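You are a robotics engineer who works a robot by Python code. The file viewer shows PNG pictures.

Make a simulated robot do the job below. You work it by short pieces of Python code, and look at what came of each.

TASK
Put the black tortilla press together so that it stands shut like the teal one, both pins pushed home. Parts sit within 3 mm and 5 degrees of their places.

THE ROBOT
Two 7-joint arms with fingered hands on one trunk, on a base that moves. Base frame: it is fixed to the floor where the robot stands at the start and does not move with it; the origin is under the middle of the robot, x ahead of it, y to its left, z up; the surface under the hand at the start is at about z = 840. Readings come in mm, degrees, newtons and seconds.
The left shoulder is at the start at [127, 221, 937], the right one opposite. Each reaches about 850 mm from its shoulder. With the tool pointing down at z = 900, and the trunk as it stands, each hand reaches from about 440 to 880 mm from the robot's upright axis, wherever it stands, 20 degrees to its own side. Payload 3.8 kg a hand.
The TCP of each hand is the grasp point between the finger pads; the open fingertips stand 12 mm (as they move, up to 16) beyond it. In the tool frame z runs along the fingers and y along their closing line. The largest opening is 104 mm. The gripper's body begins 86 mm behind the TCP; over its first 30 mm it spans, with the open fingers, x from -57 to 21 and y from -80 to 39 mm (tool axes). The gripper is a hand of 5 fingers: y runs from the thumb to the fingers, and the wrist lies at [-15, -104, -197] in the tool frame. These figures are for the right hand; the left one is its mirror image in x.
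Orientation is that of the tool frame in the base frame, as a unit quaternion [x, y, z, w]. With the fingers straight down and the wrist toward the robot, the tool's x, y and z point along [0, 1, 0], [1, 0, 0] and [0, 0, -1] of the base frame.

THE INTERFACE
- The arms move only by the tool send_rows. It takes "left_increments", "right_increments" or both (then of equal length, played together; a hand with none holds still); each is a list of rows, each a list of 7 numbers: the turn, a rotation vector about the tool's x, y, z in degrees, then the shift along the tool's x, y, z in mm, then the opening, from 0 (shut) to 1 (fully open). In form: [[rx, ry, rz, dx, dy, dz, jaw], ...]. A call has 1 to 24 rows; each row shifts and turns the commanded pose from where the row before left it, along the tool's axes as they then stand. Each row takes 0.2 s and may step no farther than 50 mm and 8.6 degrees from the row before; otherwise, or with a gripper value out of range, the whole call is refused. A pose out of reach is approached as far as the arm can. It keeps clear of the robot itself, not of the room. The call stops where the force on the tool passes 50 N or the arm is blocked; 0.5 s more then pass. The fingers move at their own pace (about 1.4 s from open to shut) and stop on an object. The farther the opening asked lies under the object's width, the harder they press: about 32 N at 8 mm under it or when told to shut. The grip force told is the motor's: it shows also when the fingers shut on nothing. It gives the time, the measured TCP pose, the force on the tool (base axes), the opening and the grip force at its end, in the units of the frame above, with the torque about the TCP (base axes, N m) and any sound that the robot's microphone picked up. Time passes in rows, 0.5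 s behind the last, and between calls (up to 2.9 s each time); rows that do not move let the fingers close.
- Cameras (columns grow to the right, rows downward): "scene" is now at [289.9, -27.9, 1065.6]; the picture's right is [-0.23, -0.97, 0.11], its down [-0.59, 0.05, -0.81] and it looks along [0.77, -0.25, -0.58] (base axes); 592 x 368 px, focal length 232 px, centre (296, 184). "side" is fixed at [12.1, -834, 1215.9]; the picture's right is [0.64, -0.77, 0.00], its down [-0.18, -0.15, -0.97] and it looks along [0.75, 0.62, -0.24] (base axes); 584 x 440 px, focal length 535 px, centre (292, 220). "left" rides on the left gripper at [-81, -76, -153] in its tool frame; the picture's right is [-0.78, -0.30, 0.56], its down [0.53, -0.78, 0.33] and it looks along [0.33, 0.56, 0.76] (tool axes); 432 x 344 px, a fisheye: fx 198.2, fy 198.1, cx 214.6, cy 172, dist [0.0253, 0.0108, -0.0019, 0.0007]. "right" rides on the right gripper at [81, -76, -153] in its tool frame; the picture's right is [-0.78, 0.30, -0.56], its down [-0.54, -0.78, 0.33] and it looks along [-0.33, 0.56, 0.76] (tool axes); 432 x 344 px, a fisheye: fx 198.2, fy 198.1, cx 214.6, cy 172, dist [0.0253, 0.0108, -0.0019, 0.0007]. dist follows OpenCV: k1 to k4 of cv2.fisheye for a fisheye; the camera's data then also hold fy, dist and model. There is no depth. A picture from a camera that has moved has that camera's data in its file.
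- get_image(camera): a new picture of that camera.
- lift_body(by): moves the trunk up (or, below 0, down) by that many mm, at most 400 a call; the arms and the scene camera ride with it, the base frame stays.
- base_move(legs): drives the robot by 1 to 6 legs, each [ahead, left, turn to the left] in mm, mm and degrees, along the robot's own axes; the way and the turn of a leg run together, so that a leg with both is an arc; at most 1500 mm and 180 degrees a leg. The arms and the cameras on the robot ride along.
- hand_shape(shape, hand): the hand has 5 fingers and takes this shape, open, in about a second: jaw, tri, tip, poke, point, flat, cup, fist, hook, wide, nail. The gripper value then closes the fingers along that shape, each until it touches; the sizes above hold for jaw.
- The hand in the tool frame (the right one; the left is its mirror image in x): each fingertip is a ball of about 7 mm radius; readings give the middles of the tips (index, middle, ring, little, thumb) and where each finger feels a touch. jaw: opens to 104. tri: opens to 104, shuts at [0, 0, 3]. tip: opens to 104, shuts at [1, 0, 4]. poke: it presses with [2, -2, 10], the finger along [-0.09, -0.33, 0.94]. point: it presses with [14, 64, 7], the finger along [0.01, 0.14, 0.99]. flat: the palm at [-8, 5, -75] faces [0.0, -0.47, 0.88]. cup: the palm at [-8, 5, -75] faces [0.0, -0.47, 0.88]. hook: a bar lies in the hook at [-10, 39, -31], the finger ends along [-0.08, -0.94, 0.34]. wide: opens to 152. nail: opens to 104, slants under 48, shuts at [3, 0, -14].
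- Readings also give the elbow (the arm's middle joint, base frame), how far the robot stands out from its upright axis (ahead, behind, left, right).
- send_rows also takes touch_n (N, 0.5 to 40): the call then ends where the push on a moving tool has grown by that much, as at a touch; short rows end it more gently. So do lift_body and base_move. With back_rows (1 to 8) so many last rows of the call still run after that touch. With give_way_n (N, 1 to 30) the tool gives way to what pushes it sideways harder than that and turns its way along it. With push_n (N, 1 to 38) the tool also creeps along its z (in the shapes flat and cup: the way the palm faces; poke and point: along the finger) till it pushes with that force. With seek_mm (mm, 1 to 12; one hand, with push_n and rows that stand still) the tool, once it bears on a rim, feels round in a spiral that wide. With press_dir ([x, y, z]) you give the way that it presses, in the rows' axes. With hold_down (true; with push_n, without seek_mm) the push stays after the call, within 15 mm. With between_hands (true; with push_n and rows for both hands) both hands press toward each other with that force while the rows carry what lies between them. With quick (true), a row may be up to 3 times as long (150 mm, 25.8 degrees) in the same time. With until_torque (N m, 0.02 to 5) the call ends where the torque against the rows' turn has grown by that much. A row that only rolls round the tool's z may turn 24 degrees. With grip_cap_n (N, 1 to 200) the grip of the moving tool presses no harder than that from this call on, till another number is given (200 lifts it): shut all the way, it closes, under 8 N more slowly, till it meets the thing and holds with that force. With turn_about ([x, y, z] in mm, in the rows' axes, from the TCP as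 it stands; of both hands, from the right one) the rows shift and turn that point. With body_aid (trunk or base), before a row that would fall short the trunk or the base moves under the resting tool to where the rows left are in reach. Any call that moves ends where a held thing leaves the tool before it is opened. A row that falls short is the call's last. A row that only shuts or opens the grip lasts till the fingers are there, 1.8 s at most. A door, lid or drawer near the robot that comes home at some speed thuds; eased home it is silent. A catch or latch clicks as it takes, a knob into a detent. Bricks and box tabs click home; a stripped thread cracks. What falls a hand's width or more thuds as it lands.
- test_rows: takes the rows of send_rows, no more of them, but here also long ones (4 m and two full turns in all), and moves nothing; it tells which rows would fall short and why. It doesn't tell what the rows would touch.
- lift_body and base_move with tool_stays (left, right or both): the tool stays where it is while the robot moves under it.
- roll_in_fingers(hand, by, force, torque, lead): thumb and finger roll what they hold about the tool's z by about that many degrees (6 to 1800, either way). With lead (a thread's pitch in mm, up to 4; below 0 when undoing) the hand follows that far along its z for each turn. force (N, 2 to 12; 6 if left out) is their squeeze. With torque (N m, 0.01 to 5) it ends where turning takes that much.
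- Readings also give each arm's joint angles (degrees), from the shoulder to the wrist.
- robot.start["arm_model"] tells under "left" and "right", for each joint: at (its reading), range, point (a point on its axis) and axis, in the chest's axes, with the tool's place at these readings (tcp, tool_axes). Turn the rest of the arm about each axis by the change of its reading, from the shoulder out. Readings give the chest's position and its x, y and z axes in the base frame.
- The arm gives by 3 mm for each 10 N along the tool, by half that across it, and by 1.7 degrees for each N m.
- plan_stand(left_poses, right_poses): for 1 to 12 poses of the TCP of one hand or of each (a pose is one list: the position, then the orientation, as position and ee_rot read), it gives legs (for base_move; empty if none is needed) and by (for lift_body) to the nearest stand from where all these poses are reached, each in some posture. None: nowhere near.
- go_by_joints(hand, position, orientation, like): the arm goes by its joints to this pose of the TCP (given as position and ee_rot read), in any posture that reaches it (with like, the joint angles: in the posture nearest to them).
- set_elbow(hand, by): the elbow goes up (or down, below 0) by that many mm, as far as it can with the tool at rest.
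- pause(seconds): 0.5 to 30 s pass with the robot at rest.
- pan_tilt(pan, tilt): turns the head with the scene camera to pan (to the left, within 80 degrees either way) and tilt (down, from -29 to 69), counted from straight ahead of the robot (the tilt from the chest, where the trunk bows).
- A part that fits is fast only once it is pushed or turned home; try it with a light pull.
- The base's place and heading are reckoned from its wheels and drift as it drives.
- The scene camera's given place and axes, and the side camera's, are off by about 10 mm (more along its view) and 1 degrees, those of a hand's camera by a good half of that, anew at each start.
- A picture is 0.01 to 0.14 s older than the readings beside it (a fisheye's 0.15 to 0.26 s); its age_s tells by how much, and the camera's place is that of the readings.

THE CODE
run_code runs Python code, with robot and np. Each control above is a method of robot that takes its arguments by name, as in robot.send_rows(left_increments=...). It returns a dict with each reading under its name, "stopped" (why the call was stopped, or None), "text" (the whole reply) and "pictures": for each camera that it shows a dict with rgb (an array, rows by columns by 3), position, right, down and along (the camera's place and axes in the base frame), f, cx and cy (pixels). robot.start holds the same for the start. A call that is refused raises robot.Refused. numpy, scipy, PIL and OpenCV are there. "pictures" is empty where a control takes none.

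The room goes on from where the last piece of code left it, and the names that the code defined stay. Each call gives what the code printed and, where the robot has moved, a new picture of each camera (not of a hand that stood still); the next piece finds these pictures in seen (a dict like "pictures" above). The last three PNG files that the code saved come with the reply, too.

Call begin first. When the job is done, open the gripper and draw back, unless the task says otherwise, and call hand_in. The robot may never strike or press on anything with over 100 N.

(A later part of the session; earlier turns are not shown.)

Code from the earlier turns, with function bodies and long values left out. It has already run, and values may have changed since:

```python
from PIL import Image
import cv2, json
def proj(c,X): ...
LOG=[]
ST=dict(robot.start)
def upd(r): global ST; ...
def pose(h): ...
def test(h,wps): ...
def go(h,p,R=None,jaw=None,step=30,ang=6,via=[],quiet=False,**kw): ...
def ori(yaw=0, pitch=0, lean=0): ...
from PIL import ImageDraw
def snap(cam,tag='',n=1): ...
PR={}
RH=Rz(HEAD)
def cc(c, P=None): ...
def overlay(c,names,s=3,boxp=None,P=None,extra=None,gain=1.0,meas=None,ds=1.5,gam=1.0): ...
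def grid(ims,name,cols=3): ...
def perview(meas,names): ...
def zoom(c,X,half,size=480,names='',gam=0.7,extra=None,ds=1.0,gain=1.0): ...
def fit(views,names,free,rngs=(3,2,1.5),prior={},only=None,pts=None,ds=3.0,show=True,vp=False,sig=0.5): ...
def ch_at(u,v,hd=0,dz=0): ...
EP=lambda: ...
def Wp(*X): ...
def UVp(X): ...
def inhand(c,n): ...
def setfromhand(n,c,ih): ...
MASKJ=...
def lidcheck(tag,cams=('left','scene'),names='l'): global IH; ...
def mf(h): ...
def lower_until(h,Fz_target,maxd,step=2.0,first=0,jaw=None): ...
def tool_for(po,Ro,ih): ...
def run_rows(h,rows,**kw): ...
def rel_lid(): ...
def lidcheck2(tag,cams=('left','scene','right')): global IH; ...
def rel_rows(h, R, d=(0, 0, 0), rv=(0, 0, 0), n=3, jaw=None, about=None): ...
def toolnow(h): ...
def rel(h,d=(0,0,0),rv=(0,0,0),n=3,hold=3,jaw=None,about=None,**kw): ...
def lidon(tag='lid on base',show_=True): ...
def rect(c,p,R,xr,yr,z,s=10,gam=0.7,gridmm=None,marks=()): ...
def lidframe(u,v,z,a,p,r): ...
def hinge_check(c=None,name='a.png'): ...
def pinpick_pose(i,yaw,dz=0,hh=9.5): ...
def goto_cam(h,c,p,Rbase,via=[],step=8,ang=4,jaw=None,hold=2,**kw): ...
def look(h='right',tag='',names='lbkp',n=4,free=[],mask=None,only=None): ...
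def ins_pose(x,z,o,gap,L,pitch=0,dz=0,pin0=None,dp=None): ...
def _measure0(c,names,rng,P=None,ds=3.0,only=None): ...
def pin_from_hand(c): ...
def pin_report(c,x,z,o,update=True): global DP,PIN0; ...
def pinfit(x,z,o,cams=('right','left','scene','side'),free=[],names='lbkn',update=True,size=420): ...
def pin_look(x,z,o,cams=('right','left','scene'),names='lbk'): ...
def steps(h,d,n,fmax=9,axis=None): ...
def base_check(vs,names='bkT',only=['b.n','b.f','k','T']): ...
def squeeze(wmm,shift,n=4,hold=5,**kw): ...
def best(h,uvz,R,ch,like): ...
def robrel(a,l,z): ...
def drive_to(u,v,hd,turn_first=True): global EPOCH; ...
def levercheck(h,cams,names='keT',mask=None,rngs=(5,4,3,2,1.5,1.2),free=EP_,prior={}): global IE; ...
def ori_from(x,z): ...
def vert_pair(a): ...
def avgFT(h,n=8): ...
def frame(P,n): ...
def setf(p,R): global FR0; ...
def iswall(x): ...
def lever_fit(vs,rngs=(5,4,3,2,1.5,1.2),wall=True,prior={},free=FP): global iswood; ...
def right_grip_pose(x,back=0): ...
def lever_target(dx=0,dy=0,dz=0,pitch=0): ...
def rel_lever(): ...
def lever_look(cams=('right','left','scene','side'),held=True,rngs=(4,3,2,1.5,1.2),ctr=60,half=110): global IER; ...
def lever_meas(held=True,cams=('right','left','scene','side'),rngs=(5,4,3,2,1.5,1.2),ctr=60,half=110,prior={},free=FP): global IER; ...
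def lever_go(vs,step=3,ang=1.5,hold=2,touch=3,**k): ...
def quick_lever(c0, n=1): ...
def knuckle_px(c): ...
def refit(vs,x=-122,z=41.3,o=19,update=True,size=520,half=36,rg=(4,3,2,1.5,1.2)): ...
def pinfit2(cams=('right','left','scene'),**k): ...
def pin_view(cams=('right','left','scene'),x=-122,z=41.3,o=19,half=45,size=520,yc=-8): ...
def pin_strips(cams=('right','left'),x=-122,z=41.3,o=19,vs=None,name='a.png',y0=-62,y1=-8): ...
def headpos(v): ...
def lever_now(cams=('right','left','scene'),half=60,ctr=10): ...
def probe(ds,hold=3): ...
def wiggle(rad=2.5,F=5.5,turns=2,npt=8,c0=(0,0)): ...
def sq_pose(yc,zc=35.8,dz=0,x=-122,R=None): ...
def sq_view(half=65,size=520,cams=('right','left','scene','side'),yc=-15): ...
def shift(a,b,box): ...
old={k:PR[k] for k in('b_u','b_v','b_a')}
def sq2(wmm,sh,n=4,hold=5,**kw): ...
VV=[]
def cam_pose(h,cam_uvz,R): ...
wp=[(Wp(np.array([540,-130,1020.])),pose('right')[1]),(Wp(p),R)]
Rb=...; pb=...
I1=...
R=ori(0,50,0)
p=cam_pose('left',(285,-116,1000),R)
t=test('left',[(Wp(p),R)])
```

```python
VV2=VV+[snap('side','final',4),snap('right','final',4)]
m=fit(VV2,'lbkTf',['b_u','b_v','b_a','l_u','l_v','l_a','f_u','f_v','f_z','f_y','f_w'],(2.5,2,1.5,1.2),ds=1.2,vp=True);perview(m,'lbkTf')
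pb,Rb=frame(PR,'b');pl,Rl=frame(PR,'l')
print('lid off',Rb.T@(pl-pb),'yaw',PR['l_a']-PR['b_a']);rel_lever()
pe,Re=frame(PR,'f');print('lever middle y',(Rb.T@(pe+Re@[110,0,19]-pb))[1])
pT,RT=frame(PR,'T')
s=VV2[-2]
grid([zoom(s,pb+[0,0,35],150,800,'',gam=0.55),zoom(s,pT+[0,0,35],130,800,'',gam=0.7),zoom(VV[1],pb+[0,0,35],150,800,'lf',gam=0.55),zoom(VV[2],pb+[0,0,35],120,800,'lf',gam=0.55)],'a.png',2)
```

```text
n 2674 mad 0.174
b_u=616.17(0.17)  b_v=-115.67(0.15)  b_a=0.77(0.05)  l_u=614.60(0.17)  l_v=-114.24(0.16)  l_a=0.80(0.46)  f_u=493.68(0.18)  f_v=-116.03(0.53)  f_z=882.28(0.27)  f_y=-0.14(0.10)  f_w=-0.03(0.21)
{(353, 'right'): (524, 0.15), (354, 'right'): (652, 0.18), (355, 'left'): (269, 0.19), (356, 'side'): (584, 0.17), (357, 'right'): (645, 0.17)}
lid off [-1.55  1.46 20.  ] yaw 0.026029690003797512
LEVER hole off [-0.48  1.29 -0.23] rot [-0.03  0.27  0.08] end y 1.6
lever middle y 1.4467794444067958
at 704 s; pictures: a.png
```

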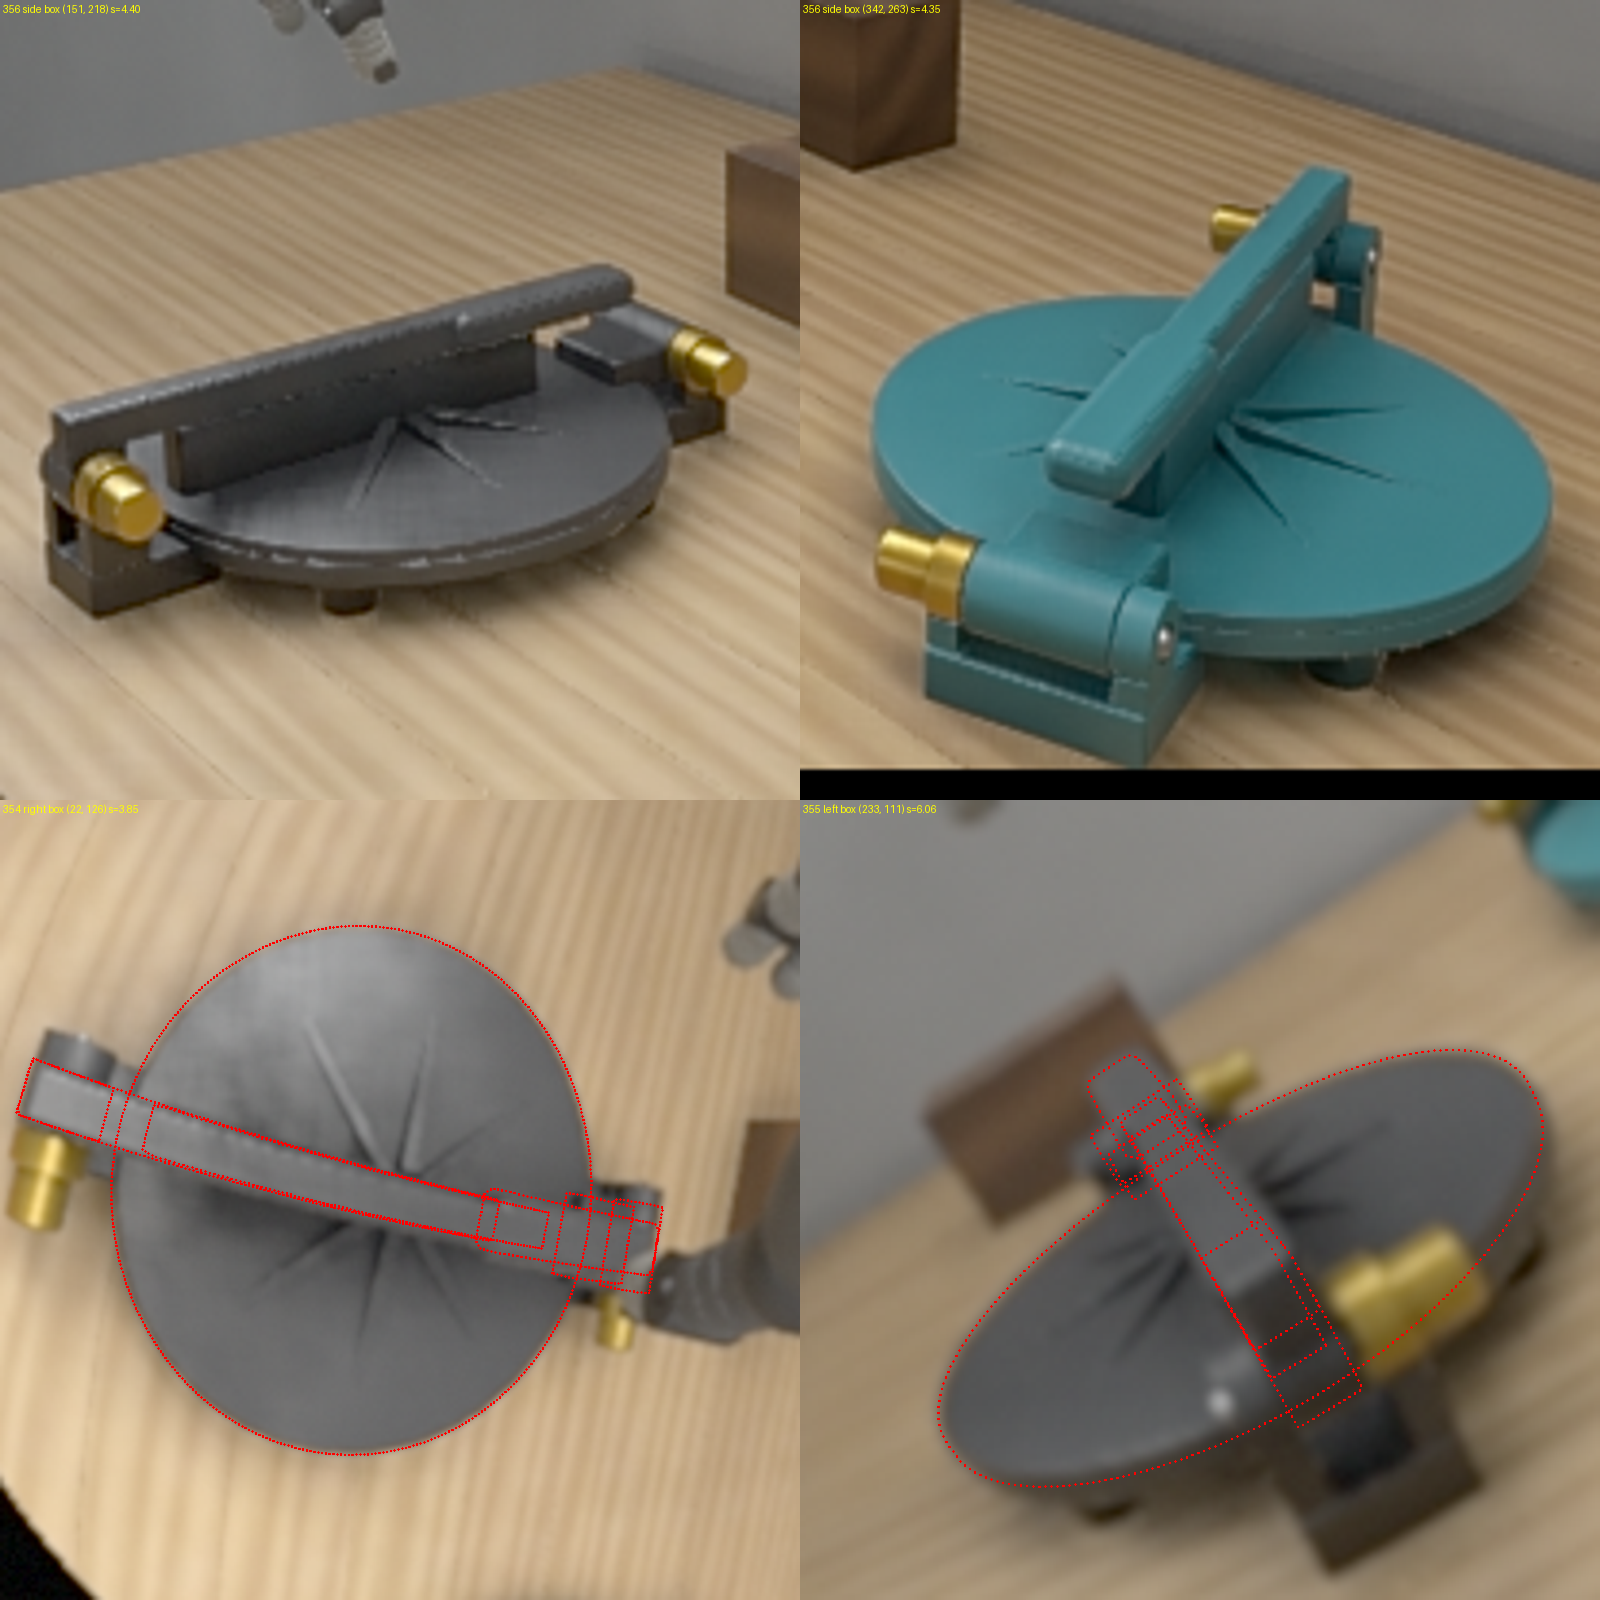

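```python
PR.update(old)
go('left',Wp(np.array([470,90,960.])),ori(-10,35,0),step=20,ang=5,touch_n=6)
R=ori(85,0,-62);p=cam_pose('right',(545,-250,965),R);print(p)
wp=[(Wp(p+[0,0,60]),R),(Wp(p),R)]
t=test('right',wp);print(t);print(best('right',p,R,ch_at(-63,-21,10.5),ST['right_joint angles']))
```

```text
left uvz [473.37  90.09 959.8 ] F [-0.97 -0.22 -0.7 ] T [ 0.01 -0.01  0.01] w 30.2 g 0.1 q [ 76.  45. -77. 127.   8. -62.  73.] | stop: None
    left joints allow a turn about the tool's z of [50.0, -70.0]
   err [ 0.42 -1.66 -0.2 ] 0.56
[ 724.08 -189.38  964.69]
every row is in reach
right fingertips at the last pose, as now bent (base frame): [[680.0, -302.0, 956.0], [687.0, -304.0, 970.0], [629.0, -342.0, 1013.0], [628.0, -342.0, 1026.0], [654.0, -391.0, 963.0]]
('e0 m65', [78.0, 56.0, -65.0, 79.0, 88.0, -26.0, -84.0], [251.0, -419.0, 1057.0])
at 710 s; pictures: scene, left, side
```

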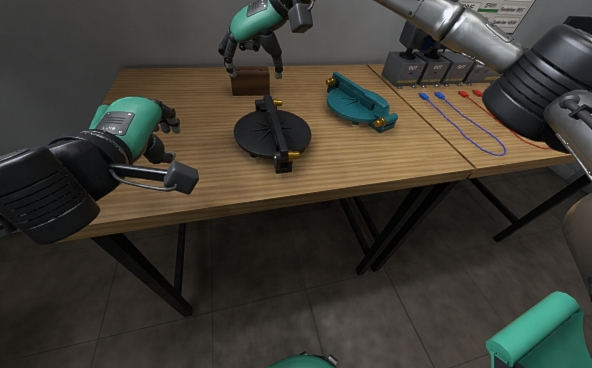

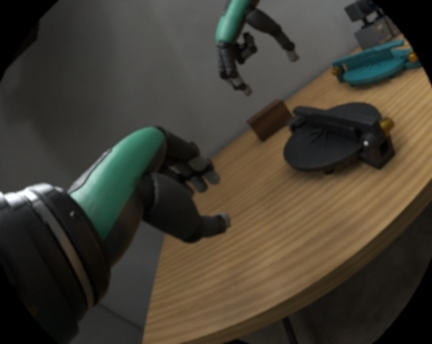

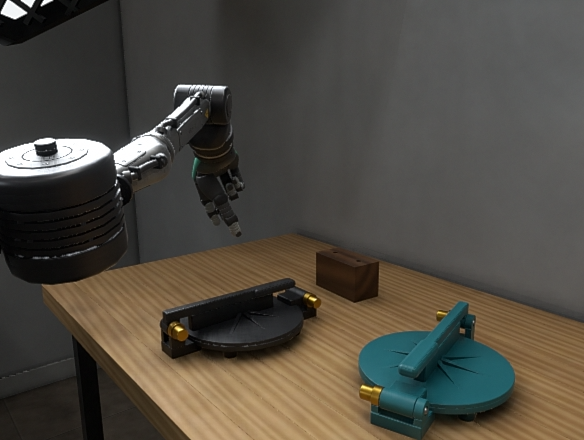

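```python
go('right',wp[1][0],R,via=wp[:1],step=15,ang=5,touch_n=6)
c=look('right','rim',names='lbkTf',n=6)
pb,Rb=frame(PR,'b')
def rimstrip(c,pc,Rc,angs,z=20,rr=(88,112),S=20):
    # unwrap: columns = angle, rows = radius in the plane z
    A_=np.radians(np.linspace(angs[0],angs[1],int(abs(angs[1]-angs[0])*10)));rs=np.arange(rr[0],rr[1],1/S)
    X=np.stack([rs[:,None]*np.cos(A_)[None],rs[:,None]*np.sin(A_)[None],np.full((len(rs),len(A_)),z)],-1).reshape(-1,3)@Rc.T+pc
    q=proj(cc(c),X).reshape(len(rs),len(A_),2).astype(np.float32)
    return cv2.remap(c['rgbf'].astype(np.float32),q[...,0],q[...,1],cv2.INTER_CUBIC),rs
im,rs=rimstrip(c,pb,Rb,(-150,-30))
I=Image.fromarray(np.clip(255*(np.maximum(im,0)/160)**0.6,0,255).astype(np.uint8));D=ImageDraw.Draw(I)
for k in range(90,112,2):D.line([0,(k-88)*20,15,(k-88)*20],fill=(255,0,0));D.text((18,(k-88)*20-5),str(k),fill=(255,255,0))
grid([zoom(c,pb+Rb@[0,-95,20],60,700,'',gam=0.5),I],'a.png',2)
print(Rb.T@(cc(c)['position']-pb))
```

```text
right uvz [ 727.74 -187.09  964.9 ] F [-0.62  0.47  0.3 ] T [ 0.02 -0.03 -0.01] w 79.1 g 0.1 q [ 85.  58. -76.  79.  91. -22. -82.] | stop: None
    right joints allow a turn about the tool's z of [10.0, -190.0]
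   err [0.17 0.04 0.21] 0.23
{(358, 'right'): (338, 0.23)}
[ -67.11 -131.3   130.91]
at 719 s; pictures: scene, right, side
```

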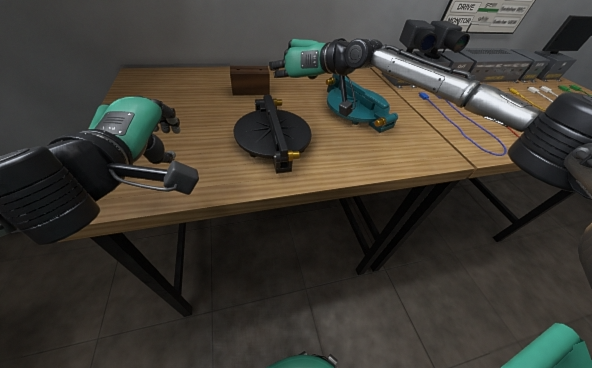

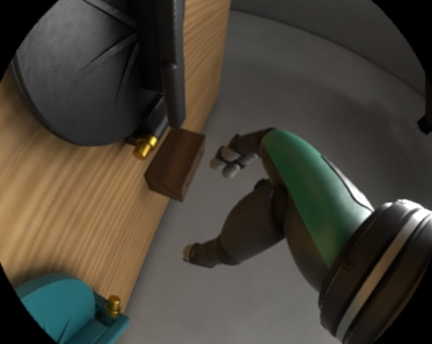

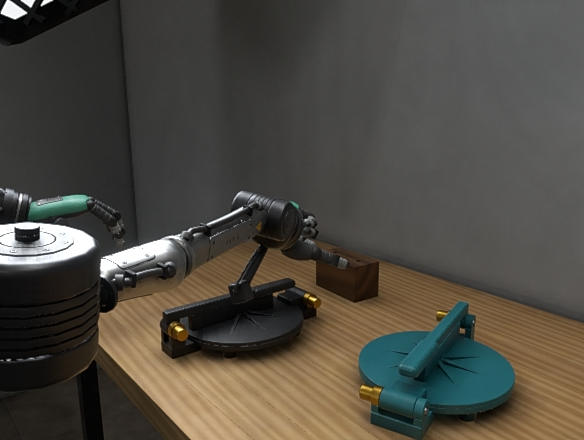

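View a.png

```text
The path a.png is not an absolute path, it should start with `/`. Maybe you meant /a.png?
```

```python
Z=overlay(c,'',8,(0,50,130,160),gam=0.45);Z.save('b.png');I.save('c.png')
for a0 in(-120,-105,-90,-75):
    j=int((a0+150)*10);pr=im[:,j-40:j+40].mean((1,2));print(a0,np.round(pr[160:380:10]).astype(int).tolist())
print(np.round(rs[160:380:10],1).tolist())
```

```text
-120 [0, 0, 0, 0, 0, 0, 0, 0, 0, 0, 0, 0, 0, 0, 0, 0, 0, 0, 0, 0, 0, 0]
-105 [47, 33, 28, 26, 27, 36, 45, 43, 34, 29, 30, 31, 31, 32, 33, 34, 34, 34, 34, 33, 33, 33]
-90 [46, 36, 29, 28, 28, 27, 26, 25, 25, 30, 34, 37, 40, 43, 44, 45, 46, 47, 49, 50, 51, 52]
-75 [44, 42, 38, 35, 34, 29, 23, 23, 33, 47, 56, 59, 60, 59, 60, 60, 61, 63, 65, 66, 67, 68]
[96.0, 96.5, 97.0, 97.5, 98.0, 98.5, 99.0, 99.5, 100.0, 100.5, 101.0, 101.5, 102.0, 102.5, 103.0, 103.5, 104.0, 104.5, 105.0, 105.5, 106.0, 106.5]
at 719 s; pictures: b.png, c.png
```

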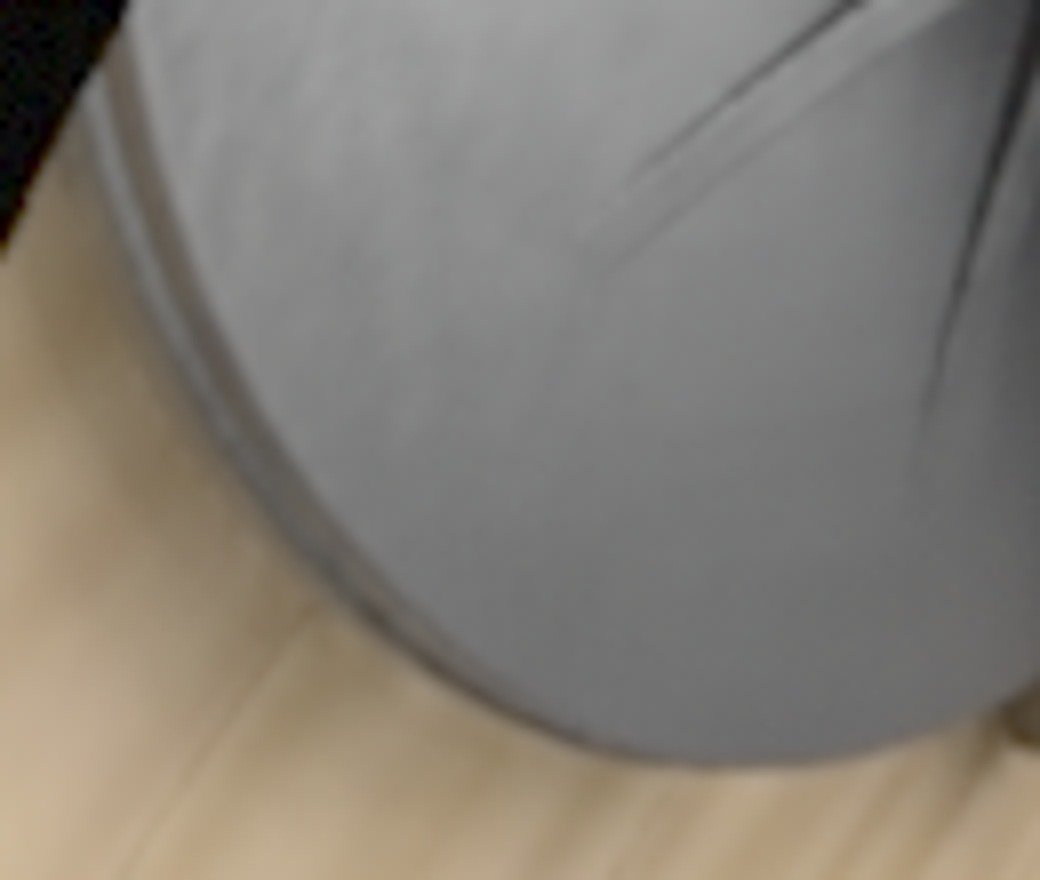

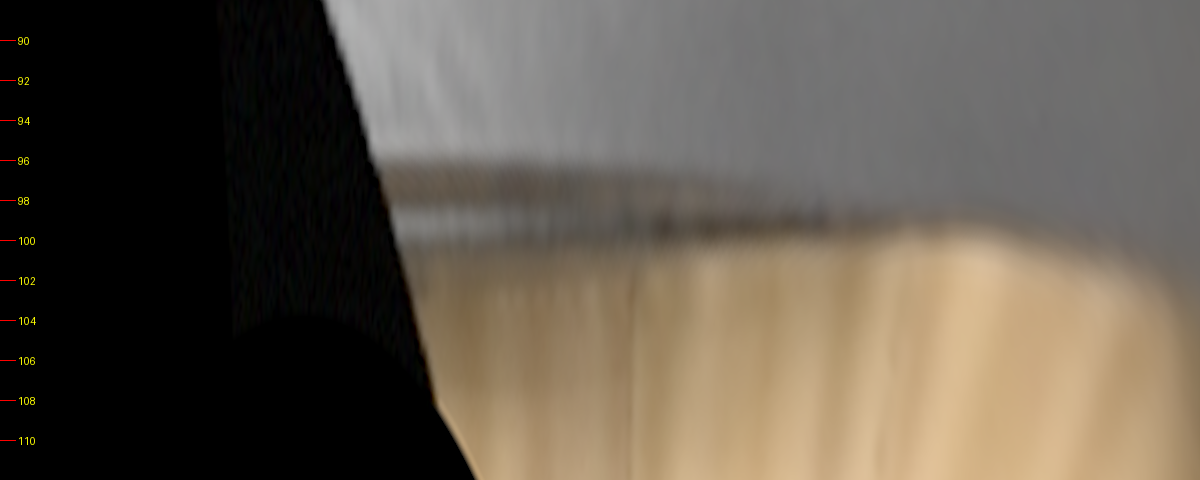

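```python
r=rel('right',[0,0,90.],n=6,hold=1,touch_n=8)
pR=Wp(np.array([470,-300,1060.]));RR=ori(45,10,0)
print(test('right',[(pR,RR)]).split('\n')[0])
go('right',pR,RR,jaw=1.0,step=20,ang=5,touch_n=10)
pL=Wp(np.array([430,200,1050.]));RL=ori(-20,20,0)
print(test('left',[(pL,RL)]).split('\n')[0])
go('left',pL,RL,jaw=1.0,step=20,ang=5,touch_n=10)
r=upd(robot.pause(seconds=2));print(r['left_width'],r['right_width'],r.get('heard'))
s=snap('side','end',4);sc=snap('scene','end',4)
s0=[c_ for c_ in LOG if c_['cam']=='side'][0]
for nm,bx in(('teal',(355,380,440,438)),('block',(312,266,382,302))):print(nm,'shift px since first side picture',shift(s0,s,bx))
grid([overlay(s0,'',2,(100,200,584,440),gam=0.7),overlay(s,'',2,(100,200,584,440),gam=0.7)],'a.png',1)
overlay(s,'',6,(150,265,335,370),gam=0.55).save('b.png')
```

```text
right uvz [ 727.55 -188.06 1054.6 ] F [ 0.14 -0.17 -0.1 ] T [ 0.01  0.02 -0.02] w 79.1 g 0.1 q [ 94.  58. -74.  80.  91. -32. -78.] | stop: None
    right joints allow a turn about the tool's z of [20.0, -170.0]
every row is in reach
right uvz [ 470.3  -296.71 1060.3 ] F [ 0.16 -0.68 -0.1 ] T [-0.   -0.03 -0.03] w 98.4 g 0.1 q [ 99.  96. -68. 110. 112. -64. -20.] | stop: None
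    right joints allow a turn about the tool's z of [190.0, -90.0]
   err [-3.4   1.53  0.3 ] 0.04
every row is in reach
left uvz [ 433.67  203.78 1052.5 ] F [ 0.31 -0.03  0.6 ] T [0.01 0.01 0.  ] w 102.9 g 0.1 q [ 94.  67. -67. 124.  70. -55.  32.] | stop: None
    left joints allow a turn about the tool's z of [190.0, -140.0]
   err [0.94 2.1  2.5 ] 0.19
102.9 98.4 None
teal shift px since first side picture (array([0.08, 0.03], dtype=float32), 0.997)
block shift px since first side picture (array([0.28, 0.02], dtype=float32), 0.908)
at 746 s; pictures: scene, right, left, side, a.png, b.png
```

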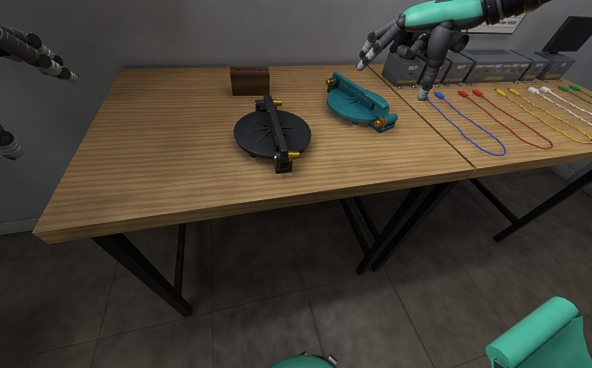

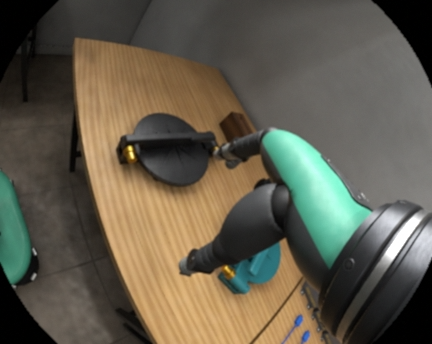

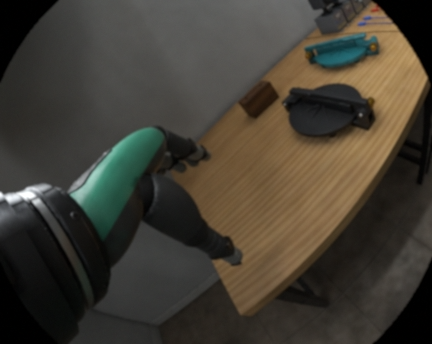

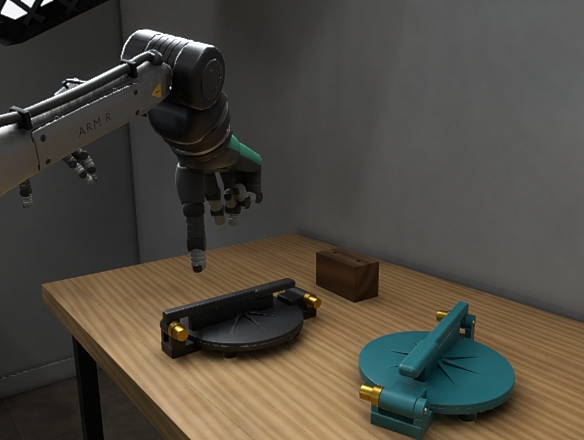

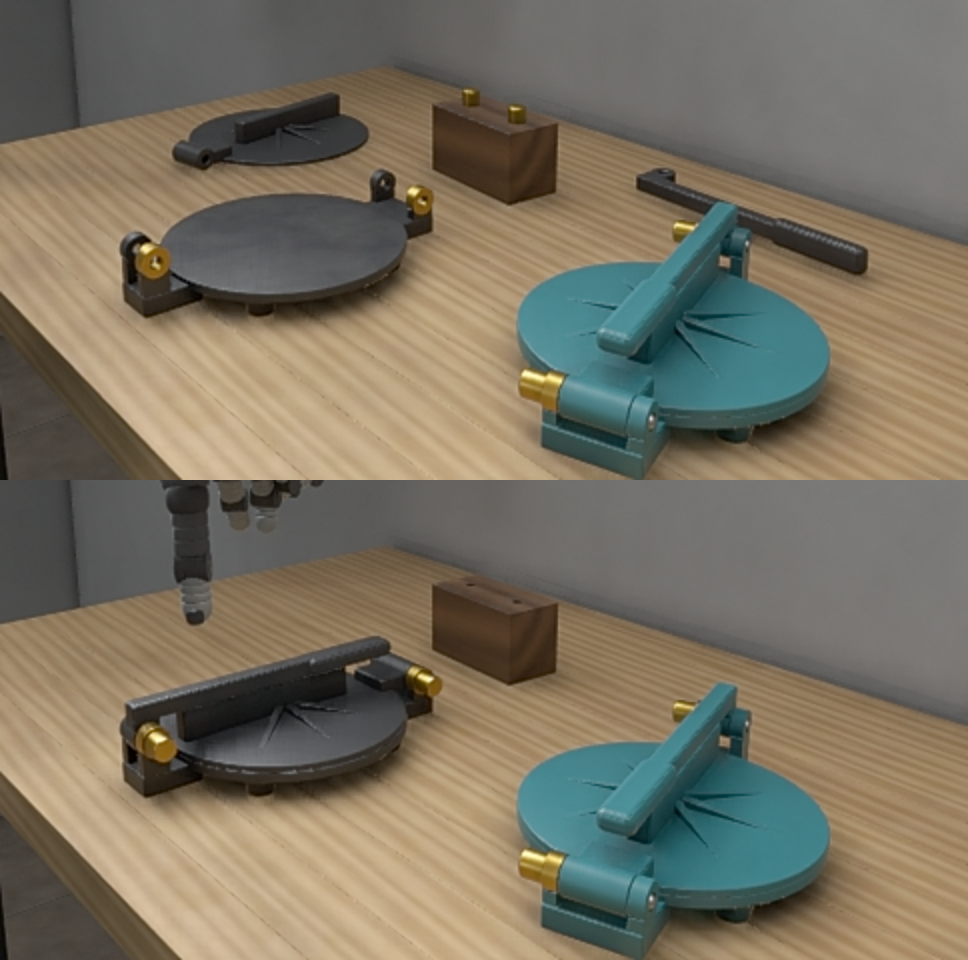

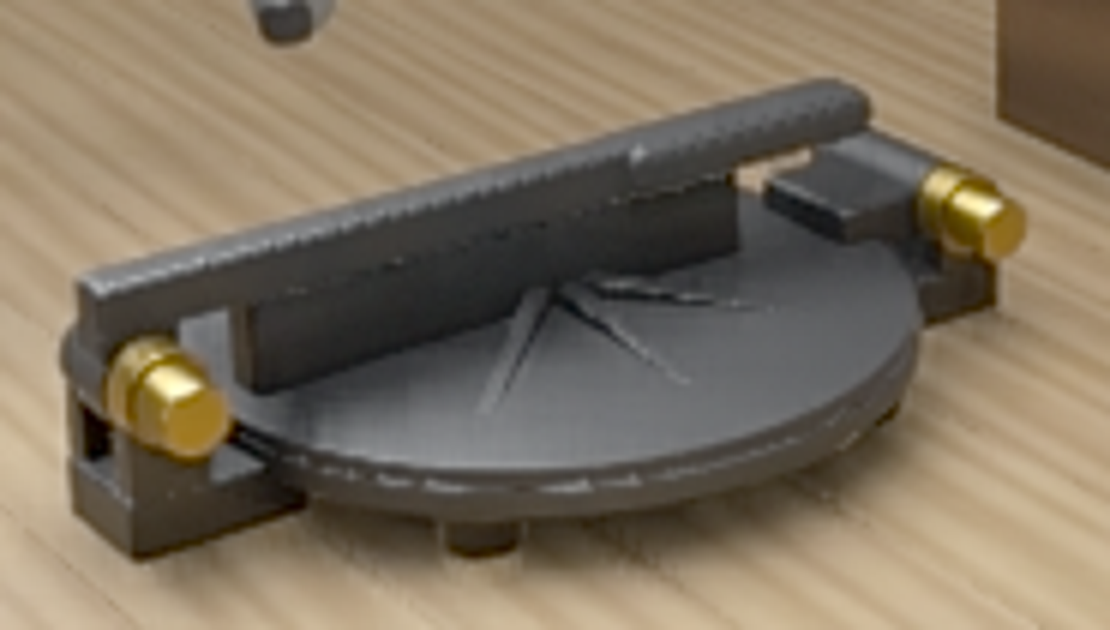

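Request:
hand_in()

```text
Handed in.
```

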